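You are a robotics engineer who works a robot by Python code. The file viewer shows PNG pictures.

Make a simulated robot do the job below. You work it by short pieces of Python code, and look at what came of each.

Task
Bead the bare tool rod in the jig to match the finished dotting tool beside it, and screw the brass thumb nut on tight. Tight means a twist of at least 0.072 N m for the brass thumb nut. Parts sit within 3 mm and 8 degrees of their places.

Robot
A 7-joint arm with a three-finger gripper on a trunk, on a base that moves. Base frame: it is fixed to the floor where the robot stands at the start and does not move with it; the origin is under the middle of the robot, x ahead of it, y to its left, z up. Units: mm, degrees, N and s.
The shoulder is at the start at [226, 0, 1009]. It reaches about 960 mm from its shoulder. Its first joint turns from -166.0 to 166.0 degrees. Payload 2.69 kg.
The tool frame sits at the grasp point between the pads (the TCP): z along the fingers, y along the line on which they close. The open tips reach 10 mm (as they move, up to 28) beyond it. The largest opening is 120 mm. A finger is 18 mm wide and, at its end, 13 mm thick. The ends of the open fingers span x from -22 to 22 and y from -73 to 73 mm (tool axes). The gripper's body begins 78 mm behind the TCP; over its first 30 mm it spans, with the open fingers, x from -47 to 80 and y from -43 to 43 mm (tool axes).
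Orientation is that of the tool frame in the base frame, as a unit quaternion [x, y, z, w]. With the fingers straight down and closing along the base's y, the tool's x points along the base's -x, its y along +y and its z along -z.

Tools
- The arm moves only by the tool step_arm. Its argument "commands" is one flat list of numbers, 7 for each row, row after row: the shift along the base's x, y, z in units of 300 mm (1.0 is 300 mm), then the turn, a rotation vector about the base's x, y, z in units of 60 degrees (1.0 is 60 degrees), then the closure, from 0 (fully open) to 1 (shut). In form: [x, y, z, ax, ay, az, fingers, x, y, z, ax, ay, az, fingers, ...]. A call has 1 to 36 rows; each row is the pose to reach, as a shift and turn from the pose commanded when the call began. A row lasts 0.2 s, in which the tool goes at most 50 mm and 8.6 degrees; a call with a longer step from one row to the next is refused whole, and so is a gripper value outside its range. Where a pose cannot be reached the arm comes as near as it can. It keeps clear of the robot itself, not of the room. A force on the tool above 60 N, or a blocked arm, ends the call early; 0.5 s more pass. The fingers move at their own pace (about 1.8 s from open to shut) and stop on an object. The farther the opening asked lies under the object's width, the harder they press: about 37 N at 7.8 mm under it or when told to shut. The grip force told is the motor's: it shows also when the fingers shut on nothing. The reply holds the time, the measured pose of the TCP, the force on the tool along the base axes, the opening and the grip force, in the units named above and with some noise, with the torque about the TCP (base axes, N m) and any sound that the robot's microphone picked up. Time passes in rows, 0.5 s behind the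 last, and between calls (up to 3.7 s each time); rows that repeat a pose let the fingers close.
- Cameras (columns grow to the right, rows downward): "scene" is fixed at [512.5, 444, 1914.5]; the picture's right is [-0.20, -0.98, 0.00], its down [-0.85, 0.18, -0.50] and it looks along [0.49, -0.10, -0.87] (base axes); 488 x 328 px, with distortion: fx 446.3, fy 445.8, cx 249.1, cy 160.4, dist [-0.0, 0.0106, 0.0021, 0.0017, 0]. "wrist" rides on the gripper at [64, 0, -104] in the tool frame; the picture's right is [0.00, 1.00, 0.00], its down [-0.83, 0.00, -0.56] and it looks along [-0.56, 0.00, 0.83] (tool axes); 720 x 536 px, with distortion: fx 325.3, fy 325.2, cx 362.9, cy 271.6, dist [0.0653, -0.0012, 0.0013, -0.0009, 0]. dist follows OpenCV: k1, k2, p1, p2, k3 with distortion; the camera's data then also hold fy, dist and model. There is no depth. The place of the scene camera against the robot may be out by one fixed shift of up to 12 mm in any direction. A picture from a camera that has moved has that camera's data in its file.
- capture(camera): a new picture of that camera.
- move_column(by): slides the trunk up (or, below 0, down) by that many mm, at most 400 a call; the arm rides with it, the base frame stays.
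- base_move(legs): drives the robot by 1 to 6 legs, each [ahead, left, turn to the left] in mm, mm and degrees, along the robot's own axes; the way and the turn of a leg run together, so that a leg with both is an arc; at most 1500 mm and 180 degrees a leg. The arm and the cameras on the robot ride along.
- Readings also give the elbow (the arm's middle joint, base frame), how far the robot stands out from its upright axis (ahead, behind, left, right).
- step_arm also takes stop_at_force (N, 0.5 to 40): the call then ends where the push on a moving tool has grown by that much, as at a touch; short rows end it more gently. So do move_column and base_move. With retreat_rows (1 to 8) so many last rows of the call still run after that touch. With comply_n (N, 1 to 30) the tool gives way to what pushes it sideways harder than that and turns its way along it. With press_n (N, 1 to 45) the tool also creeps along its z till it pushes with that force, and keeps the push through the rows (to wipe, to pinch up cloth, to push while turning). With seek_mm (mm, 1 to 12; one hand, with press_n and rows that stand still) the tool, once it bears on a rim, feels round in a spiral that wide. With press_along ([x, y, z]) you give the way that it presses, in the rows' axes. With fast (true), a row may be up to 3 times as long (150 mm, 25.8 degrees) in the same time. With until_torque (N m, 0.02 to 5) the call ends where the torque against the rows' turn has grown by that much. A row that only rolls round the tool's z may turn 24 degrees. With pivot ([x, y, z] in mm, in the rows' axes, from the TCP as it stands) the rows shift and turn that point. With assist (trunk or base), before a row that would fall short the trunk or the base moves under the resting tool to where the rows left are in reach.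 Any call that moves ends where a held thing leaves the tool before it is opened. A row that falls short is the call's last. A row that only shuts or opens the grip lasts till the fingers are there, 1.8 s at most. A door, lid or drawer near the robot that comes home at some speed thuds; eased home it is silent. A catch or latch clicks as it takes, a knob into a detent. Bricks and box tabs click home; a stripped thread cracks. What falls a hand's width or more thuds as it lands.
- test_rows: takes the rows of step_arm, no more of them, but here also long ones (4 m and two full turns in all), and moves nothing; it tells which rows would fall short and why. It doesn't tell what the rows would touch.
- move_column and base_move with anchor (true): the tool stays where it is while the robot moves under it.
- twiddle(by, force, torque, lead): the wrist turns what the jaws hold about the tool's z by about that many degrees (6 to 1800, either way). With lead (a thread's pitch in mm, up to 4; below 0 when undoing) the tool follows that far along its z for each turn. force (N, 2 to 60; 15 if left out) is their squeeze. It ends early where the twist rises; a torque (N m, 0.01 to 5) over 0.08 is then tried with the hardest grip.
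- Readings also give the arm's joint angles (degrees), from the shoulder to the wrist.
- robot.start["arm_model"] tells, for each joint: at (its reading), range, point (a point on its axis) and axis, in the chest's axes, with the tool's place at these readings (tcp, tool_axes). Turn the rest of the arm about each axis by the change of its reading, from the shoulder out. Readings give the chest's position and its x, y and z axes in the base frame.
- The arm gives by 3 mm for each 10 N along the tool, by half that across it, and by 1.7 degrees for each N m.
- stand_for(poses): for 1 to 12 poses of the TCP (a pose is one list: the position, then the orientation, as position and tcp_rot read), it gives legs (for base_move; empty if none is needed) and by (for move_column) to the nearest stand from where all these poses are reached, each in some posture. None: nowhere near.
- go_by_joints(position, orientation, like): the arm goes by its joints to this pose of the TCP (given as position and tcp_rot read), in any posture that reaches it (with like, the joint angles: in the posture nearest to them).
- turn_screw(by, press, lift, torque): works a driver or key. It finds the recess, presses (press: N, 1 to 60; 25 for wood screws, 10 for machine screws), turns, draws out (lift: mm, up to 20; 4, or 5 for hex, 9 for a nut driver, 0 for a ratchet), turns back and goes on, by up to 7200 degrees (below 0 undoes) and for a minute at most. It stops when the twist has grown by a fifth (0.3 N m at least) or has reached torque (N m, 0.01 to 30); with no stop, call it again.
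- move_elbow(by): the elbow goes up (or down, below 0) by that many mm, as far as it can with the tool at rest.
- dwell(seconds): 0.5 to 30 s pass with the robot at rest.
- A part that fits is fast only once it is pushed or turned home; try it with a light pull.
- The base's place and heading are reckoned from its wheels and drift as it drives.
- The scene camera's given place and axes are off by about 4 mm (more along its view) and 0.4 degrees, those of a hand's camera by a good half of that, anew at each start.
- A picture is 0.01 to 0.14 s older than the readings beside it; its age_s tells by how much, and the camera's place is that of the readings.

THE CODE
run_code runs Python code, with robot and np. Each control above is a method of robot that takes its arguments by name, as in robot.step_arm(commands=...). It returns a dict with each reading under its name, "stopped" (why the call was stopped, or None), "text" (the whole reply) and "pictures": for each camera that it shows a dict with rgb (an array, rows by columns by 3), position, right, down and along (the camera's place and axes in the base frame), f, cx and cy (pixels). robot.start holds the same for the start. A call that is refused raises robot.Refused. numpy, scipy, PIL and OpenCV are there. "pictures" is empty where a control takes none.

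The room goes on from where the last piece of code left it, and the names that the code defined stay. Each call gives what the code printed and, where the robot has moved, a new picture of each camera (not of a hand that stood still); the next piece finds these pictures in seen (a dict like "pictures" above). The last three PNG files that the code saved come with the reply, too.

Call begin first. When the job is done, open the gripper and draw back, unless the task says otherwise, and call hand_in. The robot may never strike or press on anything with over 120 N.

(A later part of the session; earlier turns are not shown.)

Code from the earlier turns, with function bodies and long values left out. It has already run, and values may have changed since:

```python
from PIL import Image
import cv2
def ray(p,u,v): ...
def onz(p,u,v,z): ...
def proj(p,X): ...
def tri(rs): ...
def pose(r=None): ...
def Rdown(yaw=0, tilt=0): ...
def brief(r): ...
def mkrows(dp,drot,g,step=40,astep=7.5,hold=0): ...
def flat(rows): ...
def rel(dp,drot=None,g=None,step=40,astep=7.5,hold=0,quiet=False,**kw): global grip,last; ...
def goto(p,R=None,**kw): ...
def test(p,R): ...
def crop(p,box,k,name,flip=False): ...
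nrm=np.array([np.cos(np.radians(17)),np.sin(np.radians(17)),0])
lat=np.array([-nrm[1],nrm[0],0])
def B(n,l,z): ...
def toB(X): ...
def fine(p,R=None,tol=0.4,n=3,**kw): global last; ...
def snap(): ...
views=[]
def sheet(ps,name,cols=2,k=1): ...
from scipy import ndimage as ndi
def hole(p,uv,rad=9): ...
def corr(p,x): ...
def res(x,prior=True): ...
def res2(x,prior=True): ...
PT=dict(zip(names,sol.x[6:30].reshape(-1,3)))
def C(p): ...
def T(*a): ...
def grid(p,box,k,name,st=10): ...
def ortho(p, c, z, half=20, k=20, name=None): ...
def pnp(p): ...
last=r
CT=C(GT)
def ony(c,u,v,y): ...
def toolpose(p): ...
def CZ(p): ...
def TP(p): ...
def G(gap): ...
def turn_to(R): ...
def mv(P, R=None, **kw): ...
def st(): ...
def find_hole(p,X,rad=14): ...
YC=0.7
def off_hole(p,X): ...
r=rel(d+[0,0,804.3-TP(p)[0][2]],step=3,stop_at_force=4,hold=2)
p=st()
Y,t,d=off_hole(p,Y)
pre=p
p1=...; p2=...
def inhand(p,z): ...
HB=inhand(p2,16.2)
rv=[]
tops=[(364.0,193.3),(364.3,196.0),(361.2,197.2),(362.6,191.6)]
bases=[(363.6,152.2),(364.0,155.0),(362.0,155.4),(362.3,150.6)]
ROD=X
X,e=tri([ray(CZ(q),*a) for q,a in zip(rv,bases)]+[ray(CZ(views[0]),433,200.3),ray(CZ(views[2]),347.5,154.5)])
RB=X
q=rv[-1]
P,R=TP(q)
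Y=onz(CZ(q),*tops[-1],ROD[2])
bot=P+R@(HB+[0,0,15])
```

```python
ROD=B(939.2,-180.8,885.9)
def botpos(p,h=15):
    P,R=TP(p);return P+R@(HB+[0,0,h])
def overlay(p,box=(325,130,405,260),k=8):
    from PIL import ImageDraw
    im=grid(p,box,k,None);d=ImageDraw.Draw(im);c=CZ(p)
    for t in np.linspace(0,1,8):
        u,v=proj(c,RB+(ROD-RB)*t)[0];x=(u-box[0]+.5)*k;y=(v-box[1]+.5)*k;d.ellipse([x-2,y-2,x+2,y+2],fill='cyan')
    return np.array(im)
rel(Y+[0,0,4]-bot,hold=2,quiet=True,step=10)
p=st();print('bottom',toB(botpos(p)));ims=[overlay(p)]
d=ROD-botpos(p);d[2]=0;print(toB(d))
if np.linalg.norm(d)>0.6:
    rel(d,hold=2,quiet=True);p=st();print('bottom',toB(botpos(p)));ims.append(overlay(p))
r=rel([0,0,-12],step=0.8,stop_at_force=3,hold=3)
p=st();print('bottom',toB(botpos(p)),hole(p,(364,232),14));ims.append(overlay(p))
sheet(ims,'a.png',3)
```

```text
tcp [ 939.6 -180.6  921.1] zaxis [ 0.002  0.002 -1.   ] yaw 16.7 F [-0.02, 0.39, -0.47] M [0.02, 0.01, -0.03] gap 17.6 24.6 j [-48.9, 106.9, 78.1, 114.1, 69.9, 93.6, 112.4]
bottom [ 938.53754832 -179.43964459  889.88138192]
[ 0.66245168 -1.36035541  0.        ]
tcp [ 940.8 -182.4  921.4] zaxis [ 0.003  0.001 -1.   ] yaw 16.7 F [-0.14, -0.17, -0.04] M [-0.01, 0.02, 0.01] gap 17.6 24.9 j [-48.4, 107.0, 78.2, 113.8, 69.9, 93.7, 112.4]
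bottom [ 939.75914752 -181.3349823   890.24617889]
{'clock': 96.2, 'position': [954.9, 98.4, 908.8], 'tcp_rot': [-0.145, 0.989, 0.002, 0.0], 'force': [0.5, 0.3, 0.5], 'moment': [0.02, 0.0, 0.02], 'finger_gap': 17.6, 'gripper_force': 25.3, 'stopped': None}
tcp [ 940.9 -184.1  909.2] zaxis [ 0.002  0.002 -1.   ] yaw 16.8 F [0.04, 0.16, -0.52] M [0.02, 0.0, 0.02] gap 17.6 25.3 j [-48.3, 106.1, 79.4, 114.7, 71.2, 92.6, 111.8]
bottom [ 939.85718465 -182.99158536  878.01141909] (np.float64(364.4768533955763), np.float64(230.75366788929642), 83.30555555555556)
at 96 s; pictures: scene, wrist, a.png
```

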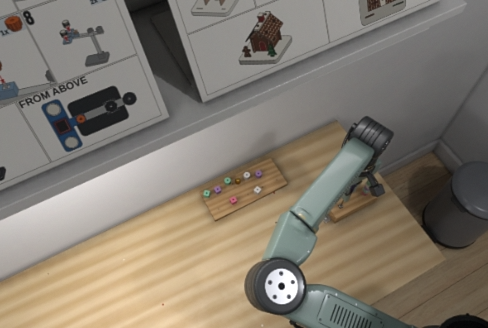

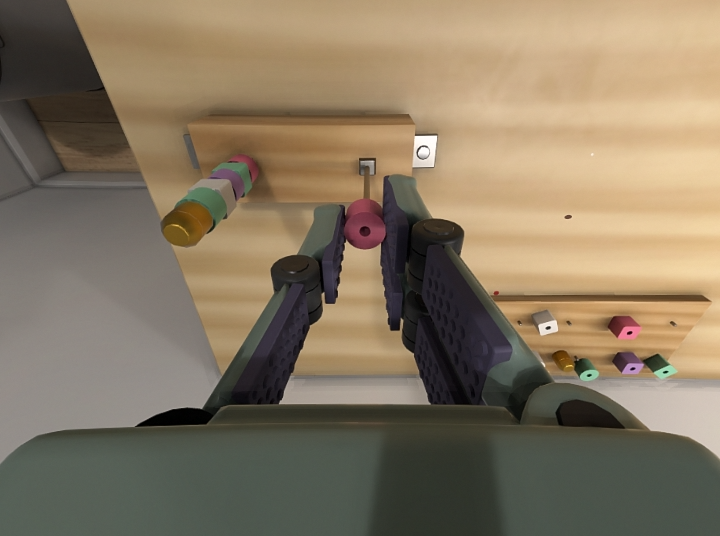

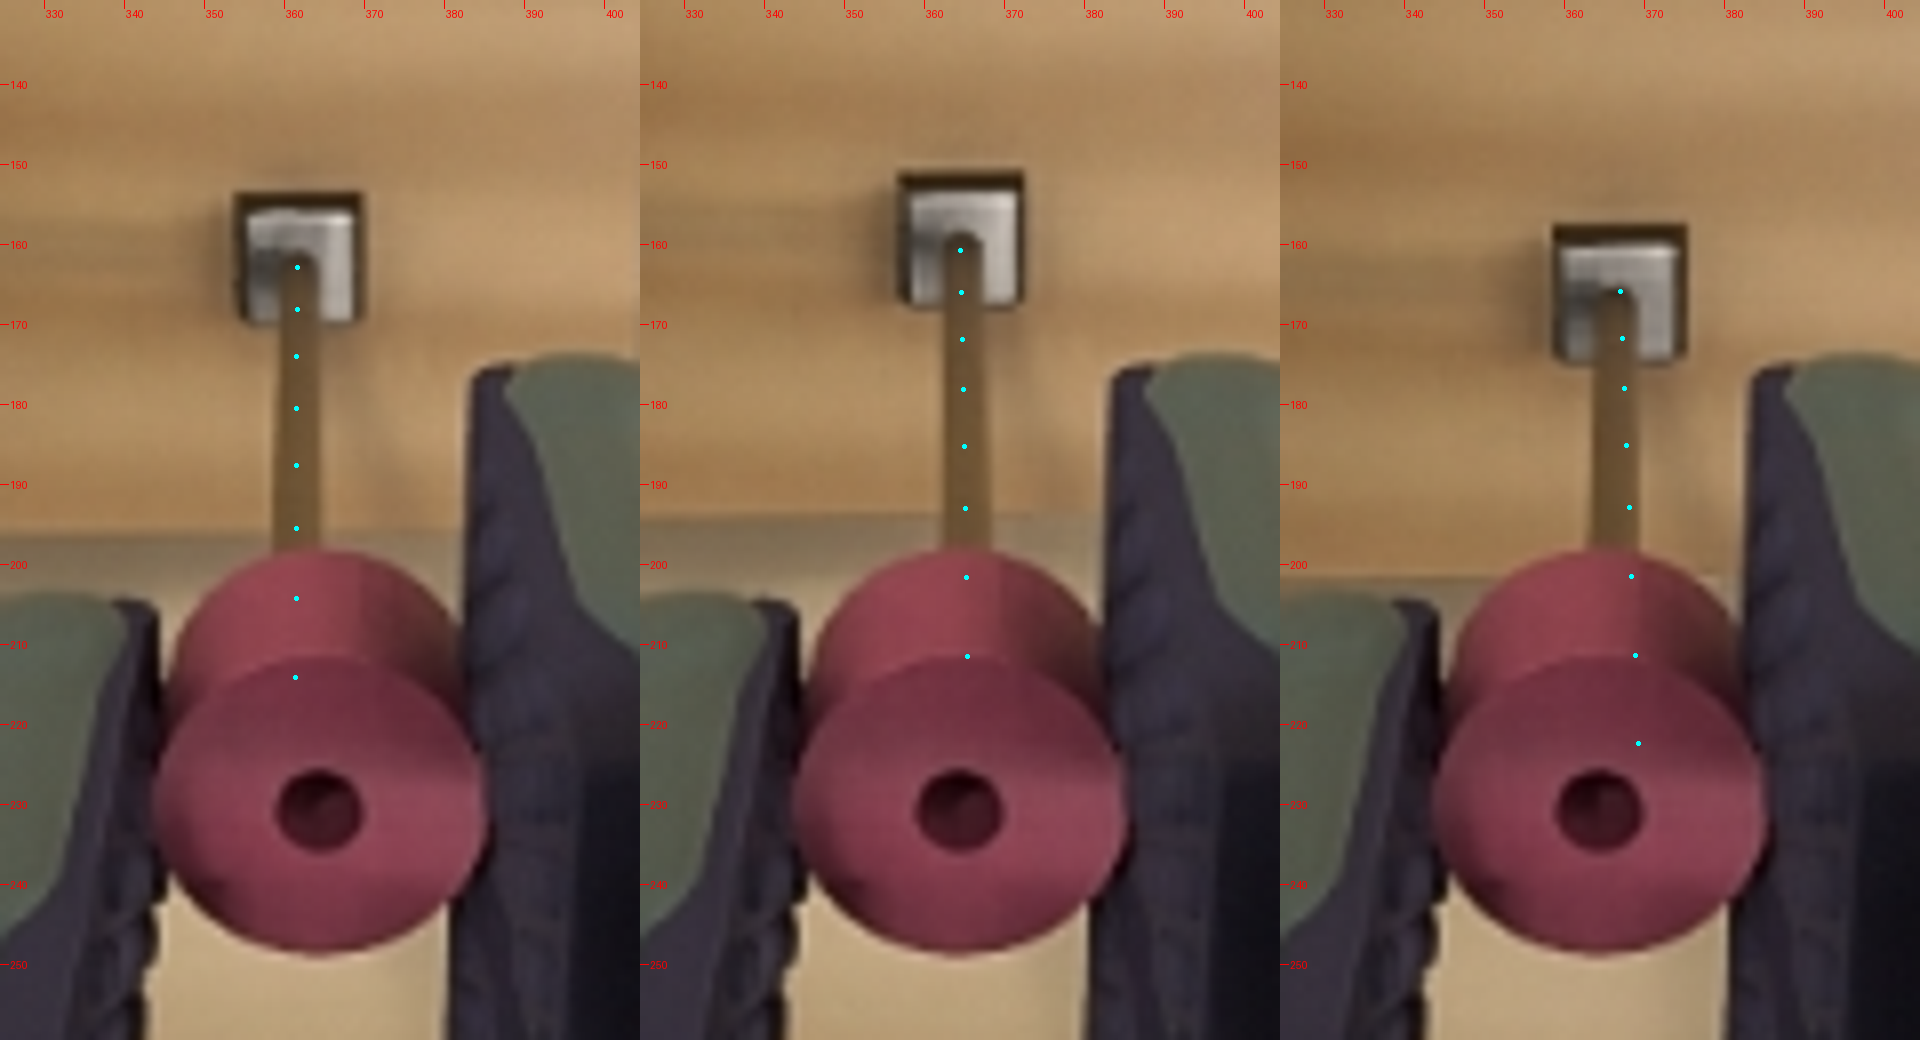

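```python
def axis_at(z): return RB+(ROD-RB)*(z-RB[2])/(ROD[2]-RB[2])
def slide(zend,seg=20,gain=0.7,f=4):
    while True:
        p=snap();b=botpos(p)
        if b[2]-zend<1.0: break
        z=max(zend,b[2]-seg)
        d=axis_at(z)-b;d[:2]*=gain
        r=rel(d,step=3,stop_at_force=f,hold=2,quiet=True)
        p=snap();print('bottom',toB(botpos(p)).round(1),r.get('mean force'),r['force'],r['moment'],r['stopped'])
        if r['stopped']: break
    return p
p=slide(806)
Image.fromarray(overlay(p,(325,170,405,320),6)).save('a.png')
```

```text
bottom [ 939.7 -181.4  858.3] [0.32, 0.3, 0.37] [0.4, -0.1, -0.9] [0.01, 0.03, -0.02] None
bottom [ 939.2 -180.7  836.4] [0.19, -0.01, -0.03] [-0.7, -0.4, 0.2] [0.03, -0.03, 0.01] None
bottom [ 937.2 -180.7  818.2] [-0.04, -0.16, -0.33] [0.2, 0.2, 0.0] [-0.02, 0.02, 0.02] None
bottom [ 939.7 -180.4  806.2] [0.26, 0.23, 0.08] [0.2, 0.2, -0.6] [-0.01, 0.0, -0.02] None
at 104 s; pictures: scene, wrist, a.png
```

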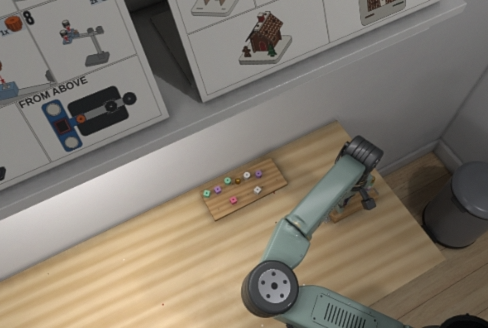

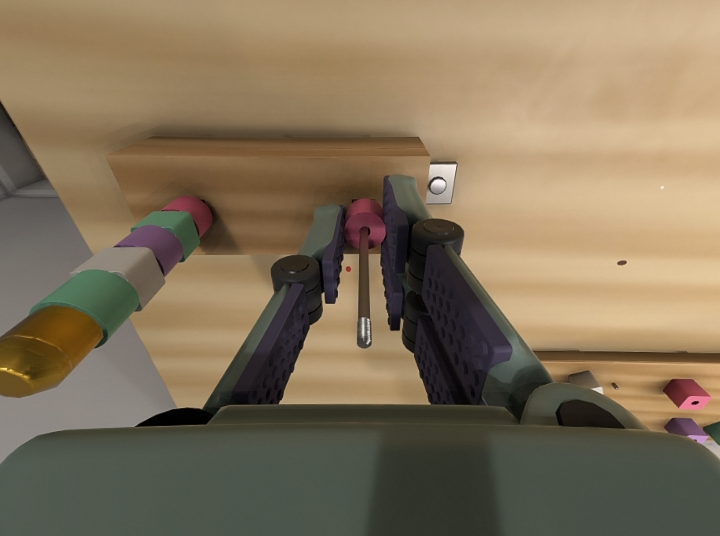

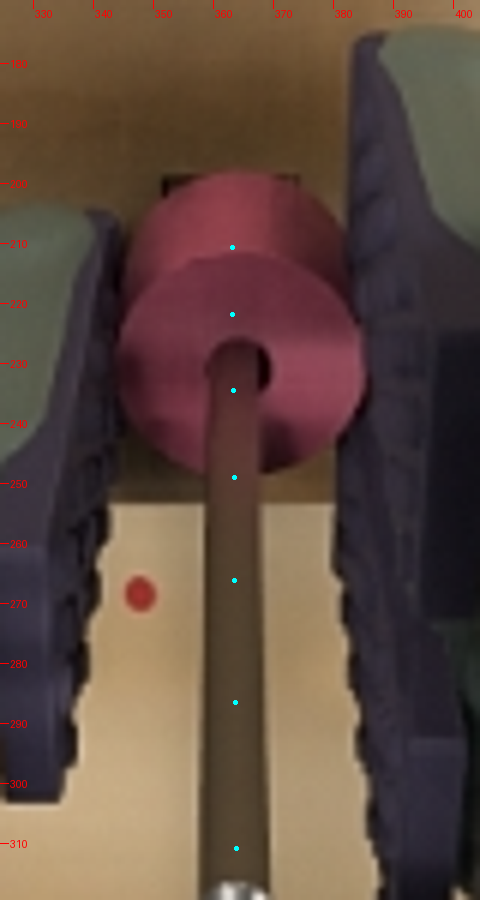

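```python
r=rel([0,0,-6],step=0.8,stop_at_force=2.5,hold=2)
p=st();print('bottom',toB(botpos(p)))
rel([0,0,0],g=G(28),hold=3)
rel([0,0,115],step=12,hold=2)
p=st()
grid(p,(190,90,450,260),5,'a.png')
```

```text
{'clock': 105.8, 'position': [952.6, 101.9, 833.2], 'tcp_rot': [-0.145, 0.989, 0.002, 0.0], 'force': [0.4, -0.2, 0.9], 'moment': [0.01, 0.0, 0.0], 'finger_gap': 17.6, 'gripper_force': 24.9, 'stopped': "stopped in row 7: the force on the tool changed by as much as was asked; the commanded pose now lies on the row's line, as far along as the tool got"}
tcp [ 940.5 -182.1  833.9] zaxis [ 0.002  0.002 -1.   ] yaw 16.8 F [0.4, -0.2, 0.9] M [0.01, 0.0, 0.0] gap 17.6 24.9 j [-48.2, 101.1, 87.5, 118.0, 79.2, 87.1, 110.4]
bottom [ 939.46434017 -180.99204916  802.72497036]
{'clock': 106.9, 'position': [952.6, 101.9, 833.2], 'tcp_rot': [-0.145, 0.989, 0.002, 0.0], 'force': [0.8, 0.0, 0.5], 'moment': [0.02, 0.05, -0.02], 'finger_gap': 27.6, 'gripper_force': 0.1, 'stopped': None}
{'clock': 109.4, 'position': [951.5, 100.6, 949.2], 'tcp_rot': [-0.145, 0.989, 0.002, 0.0], 'force': [0.1, 1.0, 0.7], 'moment': [-0.03, 0.0, -0.01], 'finger_gap': 27.6, 'gripper_force': 0.0, 'stopped': None}
tcp [ 940.  -182.4  948.2] zaxis [ 0.004  0.003 -1.   ] yaw 16.7 F [0.16, 0.07, 0.55] M [-0.03, 0.0, -0.01] gap 27.6 0.0 j [-48.3, 108.4, 75.3, 112.1, 67.5, 96.1, 112.8]
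at 109 s; pictures: scene, wrist, a.png
```

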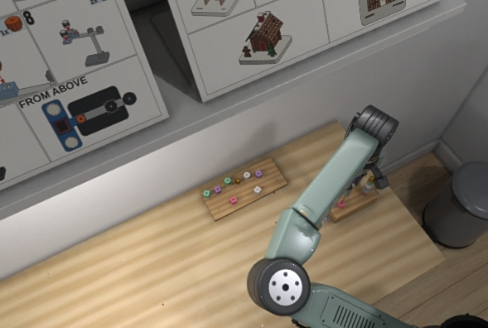

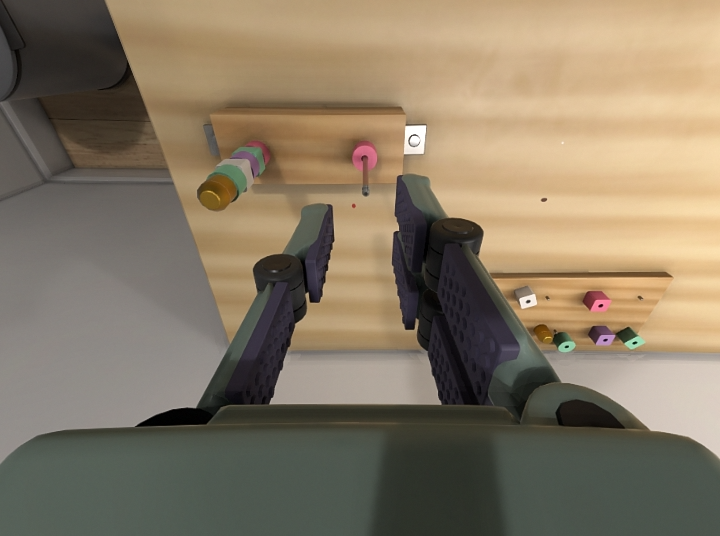

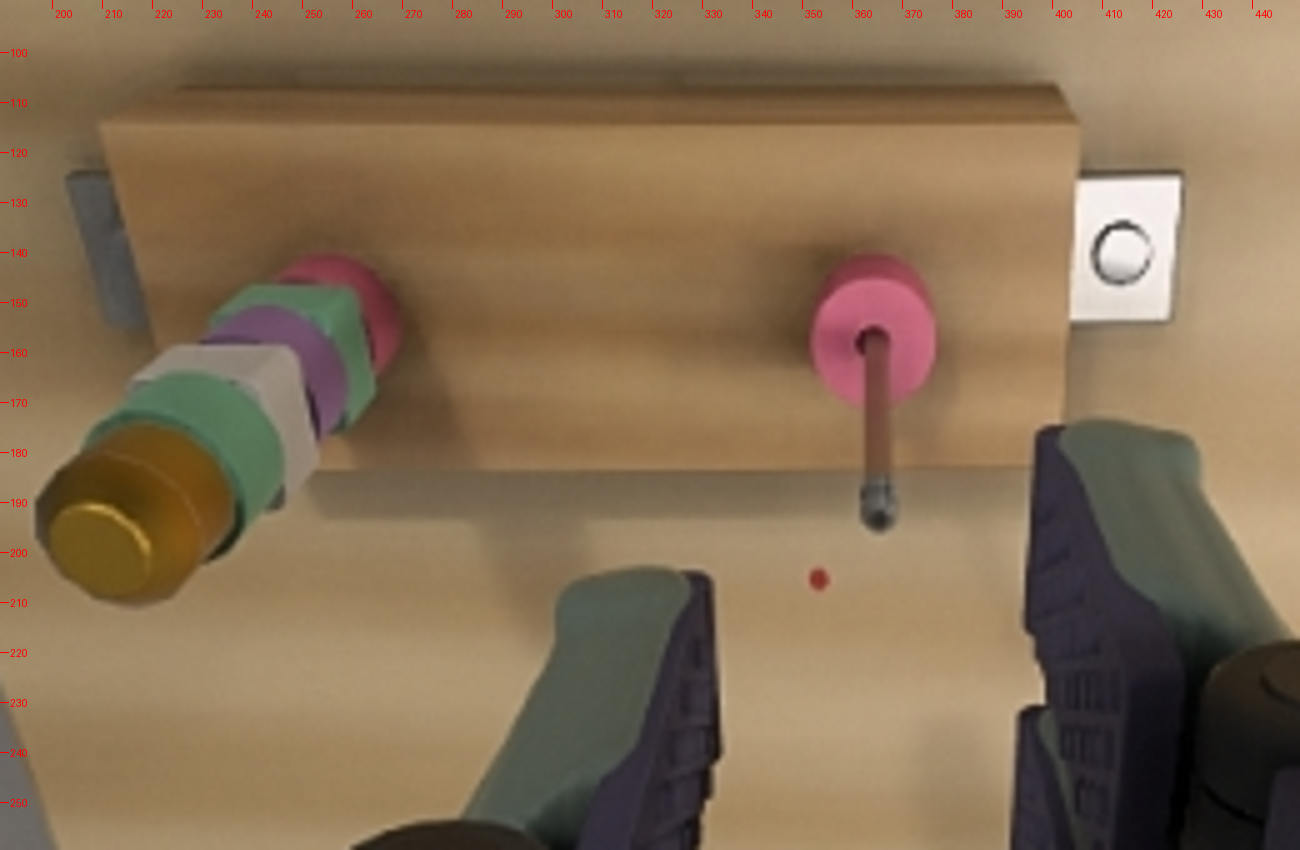

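```python
def ahead():
    x,y,h=last['robot x, y, heading'];return np.array([x,y,0])@nrm+last['stands out'][0]
mv(B(1060,100,950),Rdown(40,0),g=G(26))
for yaw,tilt in [(67,0),(67,10),(67,20),(107,0),(17,0),(17,10)]:
    mv(B(1080,110,850),Rdown(yaw,tilt));p=st()
    print(yaw,tilt,'extent beyond tcp',round(ahead()-toB(TP(p)[0])[0],1))
```

```text
tcp [1080.7  110.4  849.8] zaxis [-0.007 -0.002 -1.   ] yaw 67.0 F [-0.11, 0.32, -0.52] M [0.02, 0.02, 0.01] gap 26.0 0.1 j [-60.0, 97.9, 88.4, 78.6, 82.3, 93.5, 110.9]
67 0 extent beyond tcp 48.9
tcp [1080.6  110.7  849.7] zaxis [ 0.119  0.132 -0.984] yaw 67.0 F [0.35, 0.19, 0.02] M [0.0, 0.01, 0.01] gap 26.0 0.1 j [-63.4, 100.7, 90.5, 89.0, 89.1, 86.8, 104.0]
67 10 extent beyond tcp 38.0
tcp [1079.3  108.   849.9] zaxis [ 0.218  0.261 -0.94 ] yaw 67.0 F [0.06, -0.26, 0.11] M [-0.02, 0.0, 0.01] gap 26.0 0.1 j [-64.8, 102.9, 92.8, 97.0, 97.4, 83.3, 96.5]
67 20 extent beyond tcp 30.3
tcp [1080.4  109.6  851.1] zaxis [ 0.    -0.001 -1.   ] yaw -252.9 F [0.25, 0.31, 0.21] M [0.03, 0.03, 0.01] gap 26.0 0.0 j [-60.5, 99.0, 89.7, 79.3, 81.1, 92.0, 70.8]
107 0 extent beyond tcp 44.1
tcp [1078.9  111.5  849.2] zaxis [ 0.004 -0.    -1.   ] yaw 16.8 F [-0.14, 0.0, -0.48] M [0.01, 0.0, -0.01] gap 26.0 0.0 j [-60.7, 96.8, 87.2, 79.7, 84.0, 93.8, 160.6]
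17 0 extent beyond tcp 45.7
tcp [1079.9  110.2  850.9] zaxis [ 0.173 -0.    -0.985] yaw 17.2 F [0.58, -0.21, -0.28] M [-0.01, -0.02, 0.01] gap 26.0 0.1 j [-66.8, 95.5, 85.3, 89.3, 88.4, 85.5, 156.6]
17 10 extent beyond tcp 30.7
at 120 s; pictures: scene, wrist
```

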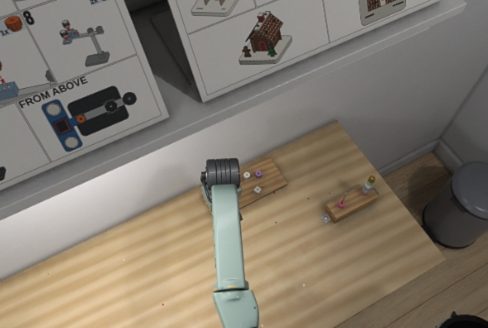

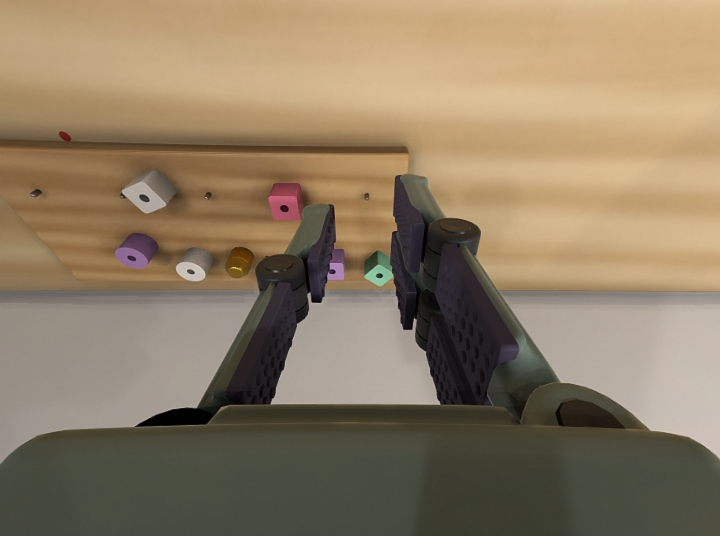

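```python
def ortho_raw(c,rgb,ctr,half=15,k=15):
    cb=toB(ctr);a=np.arange(-half*k,half*k)/k+.5/k
    L,N=np.meshgrid(cb[1]-a,cb[0]-a)
    X=N.reshape(-1,1)*nrm+L.reshape(-1,1)*lat+np.array([0,0,cb[2]])
    uv=proj(c,X).reshape(*N.shape,2).astype(np.float32)
    return cv2.remap(rgb,uv[...,0],uv[...,1],cv2.INTER_CUBIC)
def cube_yaw(p,X,half=8.0):
    k=15;im=ortho_raw(CZ(p),p['rgb'],X,15,k).astype(np.float32)
    gx=cv2.Sobel(cv2.GaussianBlur(im,(0,0),3),-1,1,0);gy=cv2.Sobel(cv2.GaussianBlur(im,(0,0),3),-1,0,1)
    best=[]
    for a in np.arange(-45,45,0.25):
        sc=0
        for s_ in range(4):
            th=np.radians(a+90*s_);nx,ny=-np.sin(th),-np.cos(th);tx,ty=ny,-nx
            b=0
            for h in (half-.4,half-.2,half,half+.2,half+.4):
                t=np.linspace(-6,6,25);xs=15*k-.5+(h*nx+t*tx)*k;ys=15*k-.5+(h*ny+t*ty)*k
                g=np.stack([ndi.map_coordinates(gx[...,c],[ys,xs],order=1)*nx+ndi.map_coordinates(gy[...,c],[ys,xs],order=1)*ny for c in range(3)],1)
                b=max(b,np.linalg.norm(g,axis=1).mean())
            sc+=b
        best.append((sc,a))
    return max(best)[1]+17,im.astype(np.uint8)
def aim(p,W,q):
    P,R=TP(p);return W-(P+R@np.array(q))
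Rg=Rdown(67,10);q=np.array([0,YC,24.5])
mv(B(1110,115,860),Rg)
W=PT['greenC'].copy();W[2]=782.2
mv(W-Rg.apply(q)+[-nrm[0]*12,-nrm[1]*12,30],Rg,stop_at_force=4)
p=st();Y=find_hole(p,PT['greenC']);print(toB(Y),'ahead',ahead())
a,im=cube_yaw(p,Y);print(a);sheet([im],'a.png',1,1.5)
```

```text
tcp [1140.9  118.6  835.9] zaxis [ 0.111  0.132 -0.985] yaw 66.9 F [0.13, 0.17, 0.18] M [-0.02, -0.01, 0.01] gap 26.0 0.1 j [-53.8, 97.4, 90.6, 72.3, 92.0, 88.1, 111.3]
[1154.6518836   120.52190634  787.03079711] ahead 1178.6005132214686
-22.75
at 124 s; pictures: scene, wrist, a.png
```

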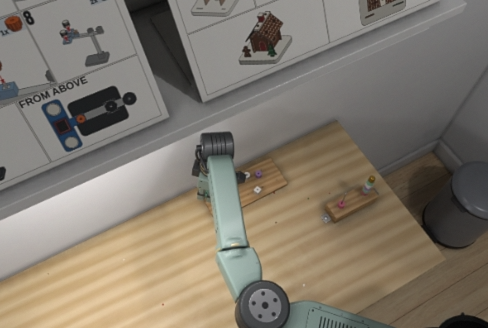

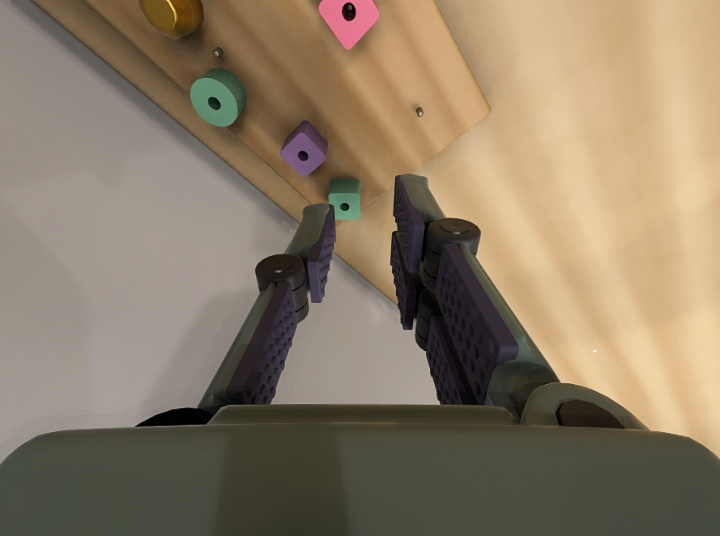

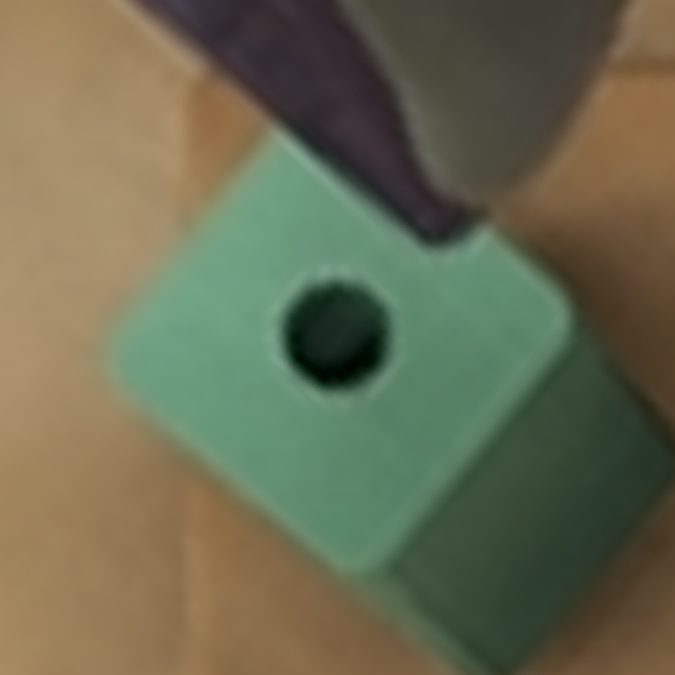

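```python
def approach(Y,q,zc,heights=(18,0),find=find_hole):
    for h in heights:
        p=snap();Y2=find(p,Y)
        if Y2 is None: print('not found');return None
        Y=Y2;W=Y.copy();W[2]=zc+h
        d=aim(p,W,q)
        r=rel(d,step=3,stop_at_force=4,hold=2,quiet=True)
        p=st();Y2=find(p,Y)
        if Y2 is not None:
            Y=Y2;W=Y.copy();W[2]=zc;print(h,'left',(TP(p)[1].T@aim(p,W,q)).round(1),'ahead',round(ahead()))
        if r['stopped']: print('STOP',r['stopped']);return None
    return Y
Y=approach(Y,q,782.2)
p=snap();grid(p,(300,170,430,300),6,'a.png')
```

```text
tcp [1152.2  115.8  824.6] zaxis [ 0.111  0.133 -0.985] yaw 67.0 F [0.12, -0.21, -0.25] M [0.0, 0.02, -0.01] gap 26.0 0.1 j [-51.6, 96.4, 91.4, 69.3, 92.7, 87.2, 112.1]
18 left [ 1.8  1.3 18.2] ahead 1191
tcp [1151.2  118.   805.6] zaxis [ 0.111  0.131 -0.985] yaw 66.9 F [-0.09, -0.1, 0.16] M [0.02, -0.02, -0.01] gap 26.0 0.1 j [-51.9, 95.0, 92.4, 69.6, 93.6, 85.7, 111.9]
0 left [ 0.1 -0.7 -0.7] ahead 1190
at 128 s; pictures: scene, wrist, a.png
```

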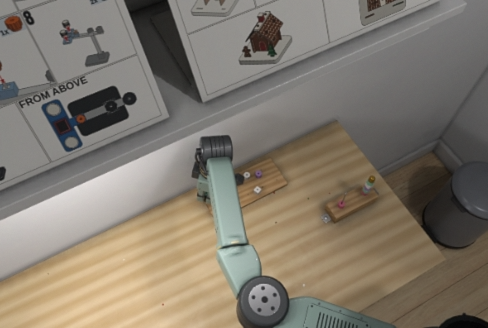

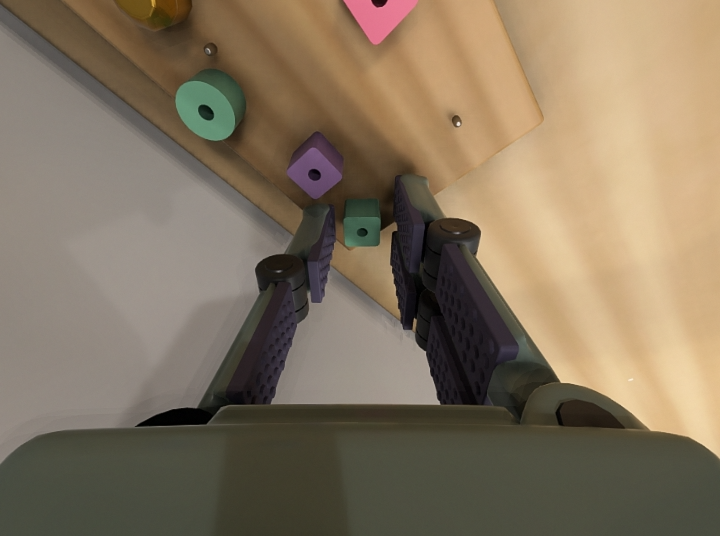

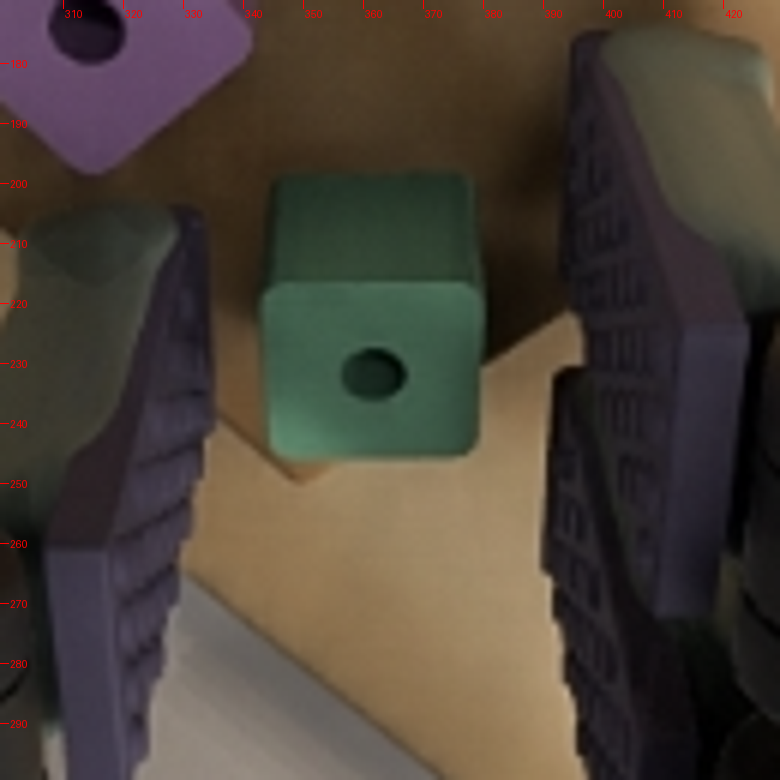

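```python
def grab(Y,width):
    global HB,AX,pre,p1,p2
    pre=snap();P,R=TP(pre);Y=find_hole(pre,Y);t=R.T@(Y-P);AX=R.T@np.array([0,0,-1.]);AX[1]=0;AX/=np.linalg.norm(AX)
    rel([0,0,0],g=G(width-9),hold=3,quiet=True);p1=st()
    rel([0,0,25],step=6,hold=2,quiet=True,stop_at_force=5);p2=st()
    uv=proj(CT,t)[0];h=hole(p2,uv,14);HB=onz(CT,h[0],h[1],t[2])
    print('before',t.round(1),'held',HB.round(1),'axis',AX.round(3))
    sheet([np.array(grid(q,(310,180,420,290),5,None)) for q in (pre,p1,p2)],'a.png',3)
def botpos(p,h=15):
    P,R=TP(p);return P+R@(HB+AX*h)
grab(Y,16)
```

```text
tcp [1152.3  117.8  806. ] zaxis [ 0.105  0.136 -0.985] yaw 66.9 F [0.21, 0.24, -0.21] M [0.05, 0.01, -0.03] gap 16.0 34.3 j [-51.5, 95.1, 92.6, 69.1, 93.5, 86.1, 112.1]
tcp [1151.9  118.6  830.8] zaxis [ 0.104  0.135 -0.985] yaw 66.8 F [-0.28, 0.09, 0.74] M [-0.01, 0.01, 0.0] gap 16.0 33.7 j [-51.3, 97.0, 91.4, 68.4, 92.2, 87.9, 112.7]
before [-0.7 -0.  19. ] held [-0.7  0.8 19. ] axis [0.172 0.    0.985]
at 131 s; pictures: scene, wrist, a.png
```

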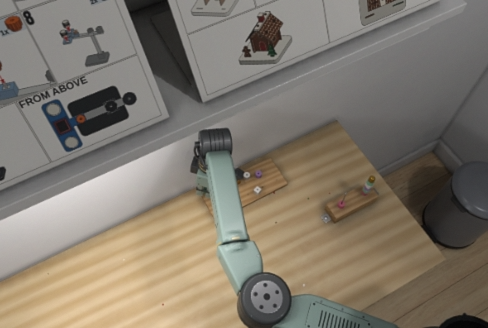

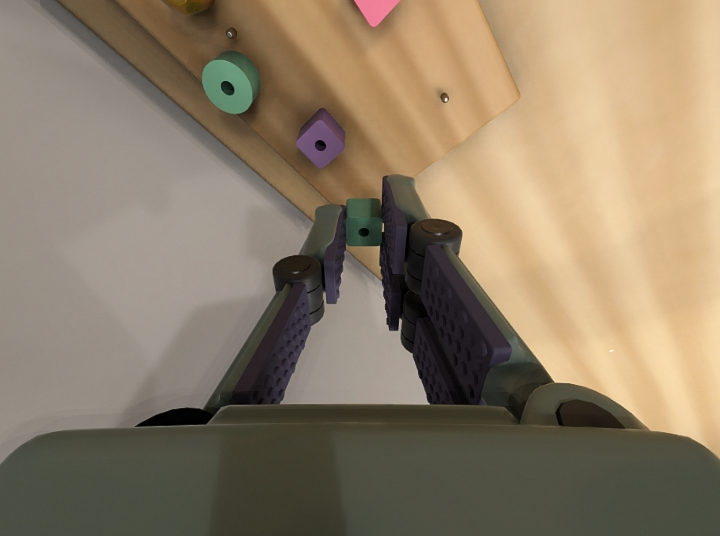

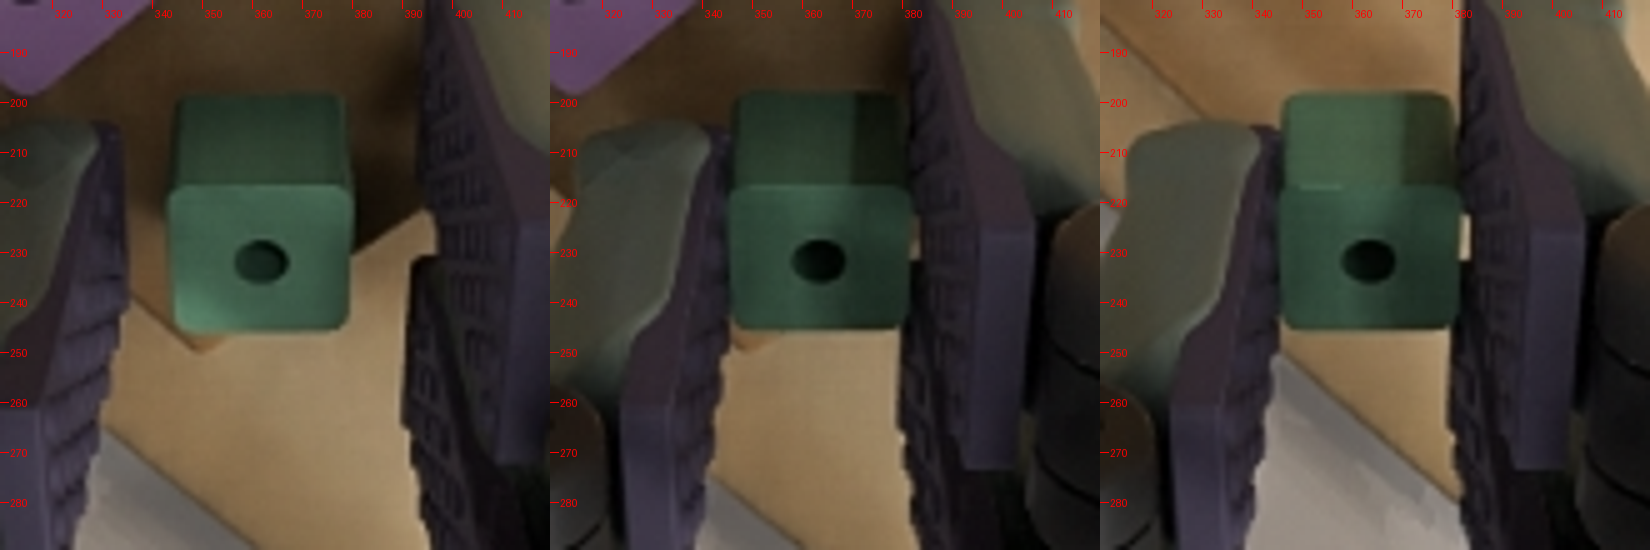

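```python
def to_rod(yaw=17.4,h=32,hh=15):
    tilt=np.degrees(np.arctan2(AX[0],AX[2]));R=Rdown(yaw,tilt)
    P=toB(TP(snap())[0])
    mv(B(min(P[0],1090),P[1],955),hold=0)
    mv(ROD+[0,0,h]-R.apply(HB+AX*hh),R,hold=3)
    mv(ROD+[0,0,h]-R.apply(HB+AX*hh),R,hold=3)
    p=st();print('bottom',toB(botpos(p,hh)).round(1),'pred tip',proj(CZ(p),ROD)[0].round(1),'axis',toB(TP(p)[1]@AX).round(3))
    Image.fromarray(overlay(p,(325,130,405,250),9)).save('a.png')
    return p
p=to_rod()
```

```text
tcp [ 936.4 -182.5  950.9] zaxis [ 0.168  0.007 -0.986] yaw 17.5 F [0.46, 0.39, -0.18] M [0.0, -0.01, 0.01] gap 16.0 34.1 j [-51.2, 107.4, 71.5, 119.7, 75.1, 94.1, 107.4]
bottom [ 940.2 -181.5  917.3] pred tip [364.6 178.4] axis [-0.004  0.006 -1.   ]
at 136 s; pictures: scene, wrist, a.png
```

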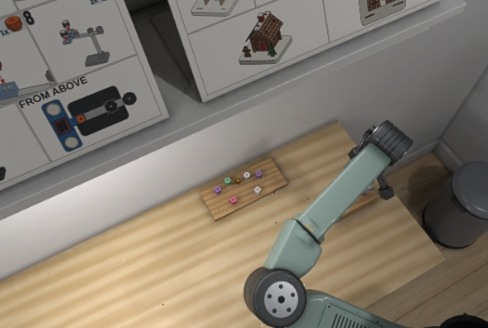

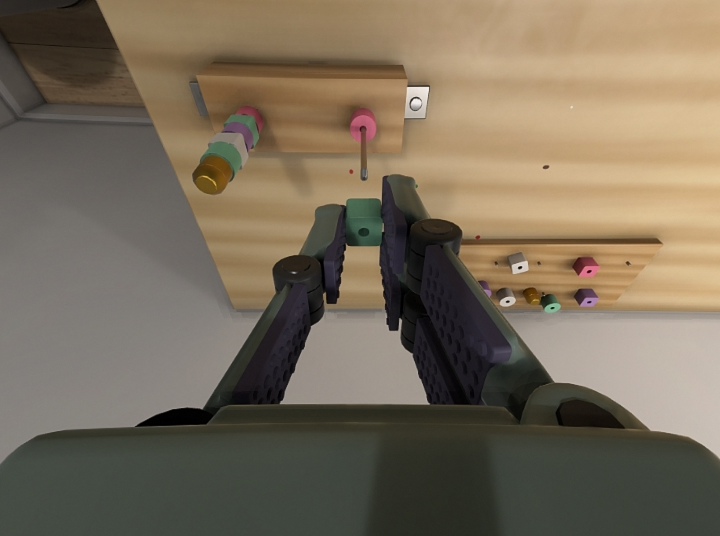

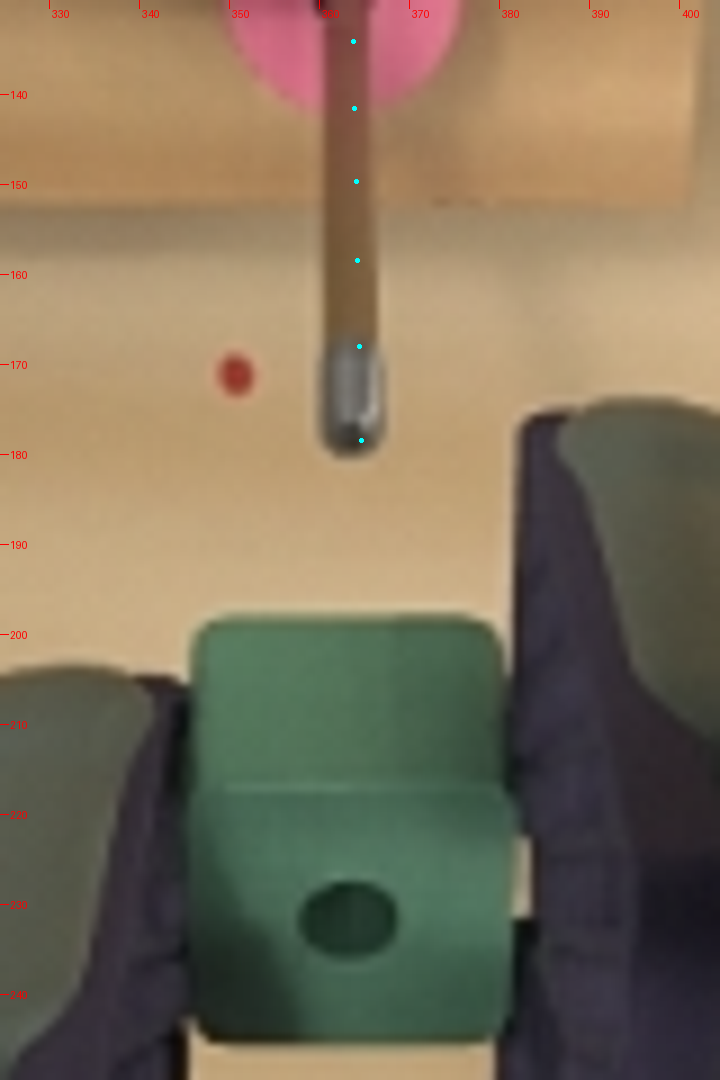

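```python
def thread(p,tip,hh=15,depth=12):
    Y=onz(CZ(p),*tip,ROD[2]);print('tip',toB(Y).round(1))
    T_=0.5*(Y+ROD)
    rel(Y+[0,0,3]-botpos(p,hh),hold=2,quiet=True,step=10)
    ims=[]
    for i in range(3):
        p=snap();d=T_-botpos(p,hh);print('left',toB(d).round(1))
        dz=d[2];d[2]=0
        if np.linalg.norm(d)<0.9: break
        if i<2: rel(d*0.8,hold=2,quiet=True)
    ims.append(overlay(p,(325,140,405,260),7))
    r=rel(d*0.5+[0,0,dz-depth+3],step=0.8,stop_at_force=3,hold=3)
    p=st();print('bottom',toB(botpos(p,hh)).round(1));ims.append(overlay(p,(325,140,405,260),7))
    sheet(ims,'a.png',2)
    return r
r=thread(p,(363.5,178.1))
```

```text
tip [ 939.  -181.4  885.9]
left [-0.5  0.6 -3.7]
{'clock': 141.0, 'position': [946.9, 100.5, 911.1], 'tcp_rot': [-0.151, 0.985, 0.012, 0.083], 'force': [0.0, -0.4, 0.0], 'moment': [0.01, 0.01, 0.0], 'finger_gap': 16.0, 'gripper_force': 34.3, 'stopped': None}
tcp [ 936.4 -181.7  910.6] zaxis [ 0.167  0.001 -0.986] yaw 17.5 F [-0.34, -0.16, -0.28] M [0.01, 0.01, 0.0] gap 16.0 34.3 j [-51.6, 104.5, 75.9, 122.5, 79.4, 90.9, 106.3]
bottom [ 940.2 -181.   877. ]
at 141 s; pictures: scene, wrist, a.png
```

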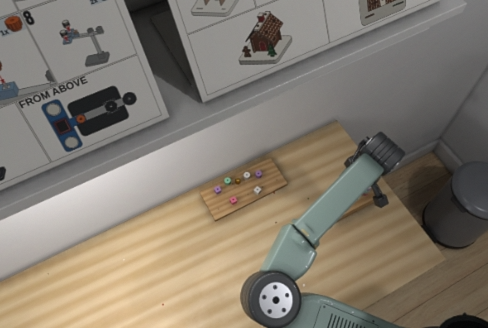

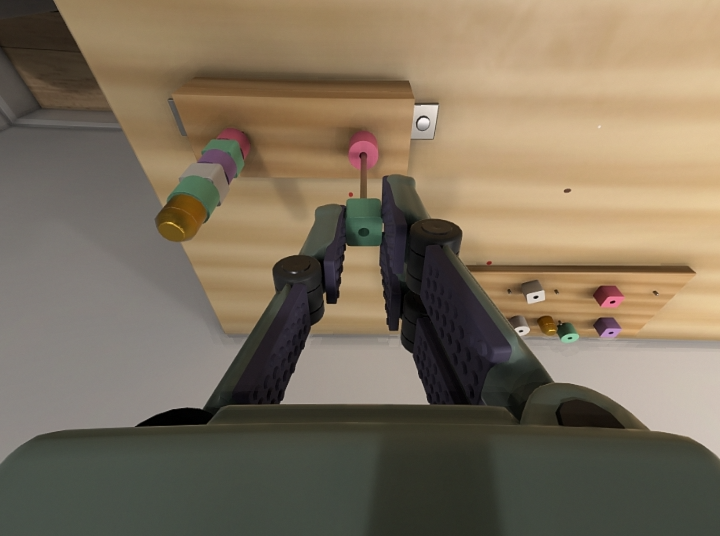

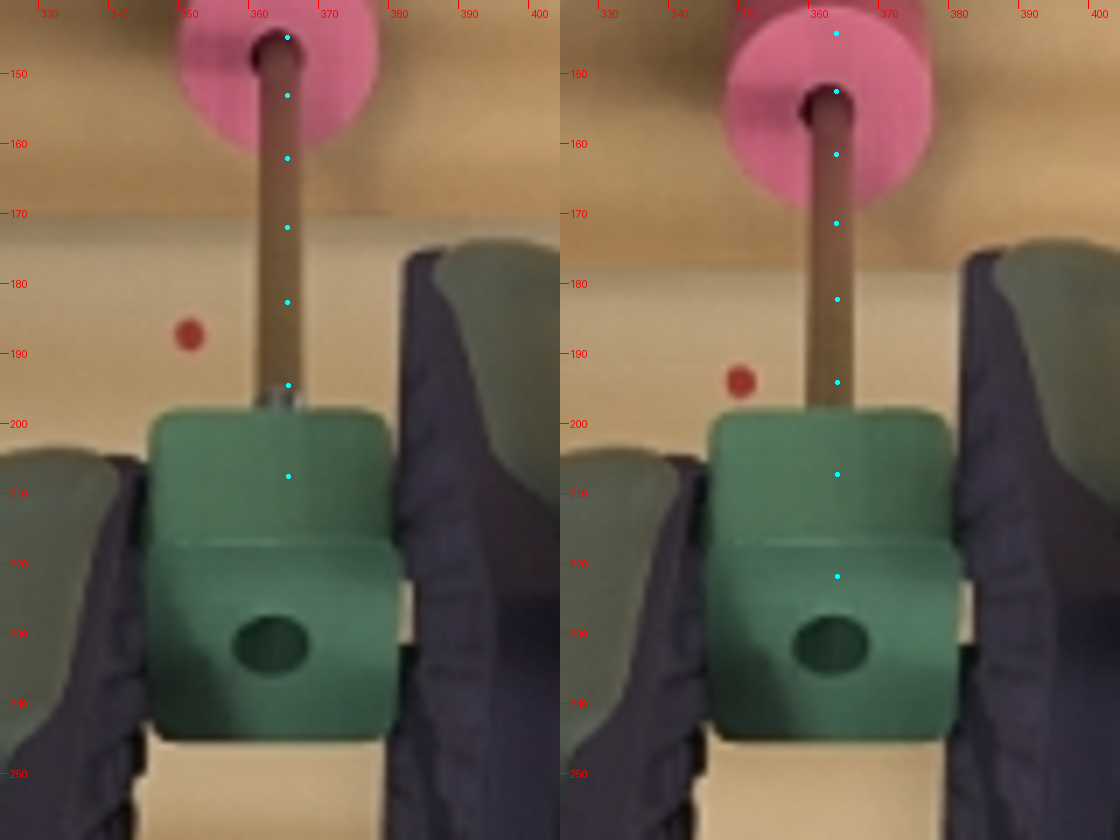

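```python
p=slide(821)
r=rel([0,0,-6],step=0.8,stop_at_force=2.5,hold=2)
p=st();print('bottom',toB(botpos(p)))
```

```text
bottom [ 938.8 -180.6  855.5] [-0.24, -0.06, -0.33] [-0.3, 0.5, -0.3] [-0.02, -0.03, 0.03] None
bottom [ 939.8 -181.4  836.2] [-0.26, 0.3, 0.06] [-0.5, -1.2, 0.4] [0.02, -0.01, 0.01] None
bottom [ 936.8 -179.7  821.7] [0.05, 0.01, 0.01] [-0.7, -0.7, -0.5] [0.0, 0.07, 0.02] None
{'clock': 149.0, 'position': [946.1, 101.7, 850.6], 'tcp_rot': [-0.151, 0.985, 0.012, 0.083], 'force': [0.6, 0.1, 0.5], 'moment': [-0.03, 0.0, -0.02], 'finger_gap': 16.0, 'gripper_force': 33.5, 'stopped': "stopped in row 9: the force on the tool changed by as much as was asked; the commanded pose now lies on the row's line, as far along as the tool got"}
tcp [ 934.4 -180.   850.6] zaxis [ 0.166 -0.001 -0.986] yaw 17.5 F [0.6, 0.1, 0.5] M [-0.03, 0.0, -0.02] gap 16.0 33.5 j [-51.7, 100.9, 83.2, 125.8, 86.5, 86.5, 104.3]
bottom [ 938.13631685 -179.24209463  816.9395857 ]
at 149 s; pictures: scene, wrist
```

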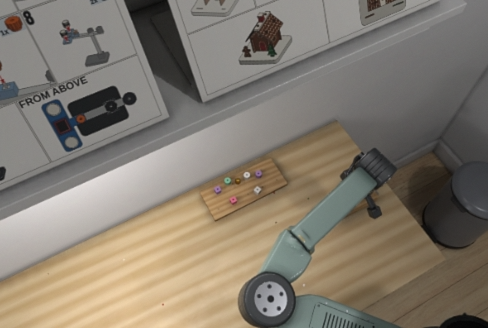

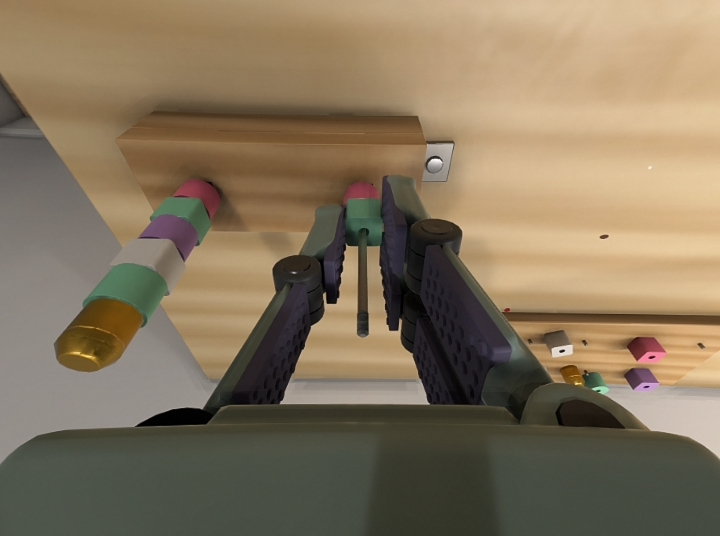

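```python
rel([0,0,0],g=G(27),hold=3,quiet=True)
rel([0,0,100],step=12,hold=2,quiet=True)
p=st()
a,im=cube_yaw(p,axis_at(832.3));print(a)
sheet([im],'b.png',1,1.5)
grid(p,(180,50,450,220),5,'a.png')
```

```text
tcp [ 934.2 -181.1  952.1] zaxis [ 0.168 -0.    -0.986] yaw 17.5 F [-0.07, 0.12, 0.43] M [-0.02, 0.0, 0.01] gap 27.1 0.1 j [-51.7, 107.3, 71.2, 120.1, 74.7, 93.8, 107.4]
16.75
at 153 s; pictures: scene, wrist, b.png, a.png
```

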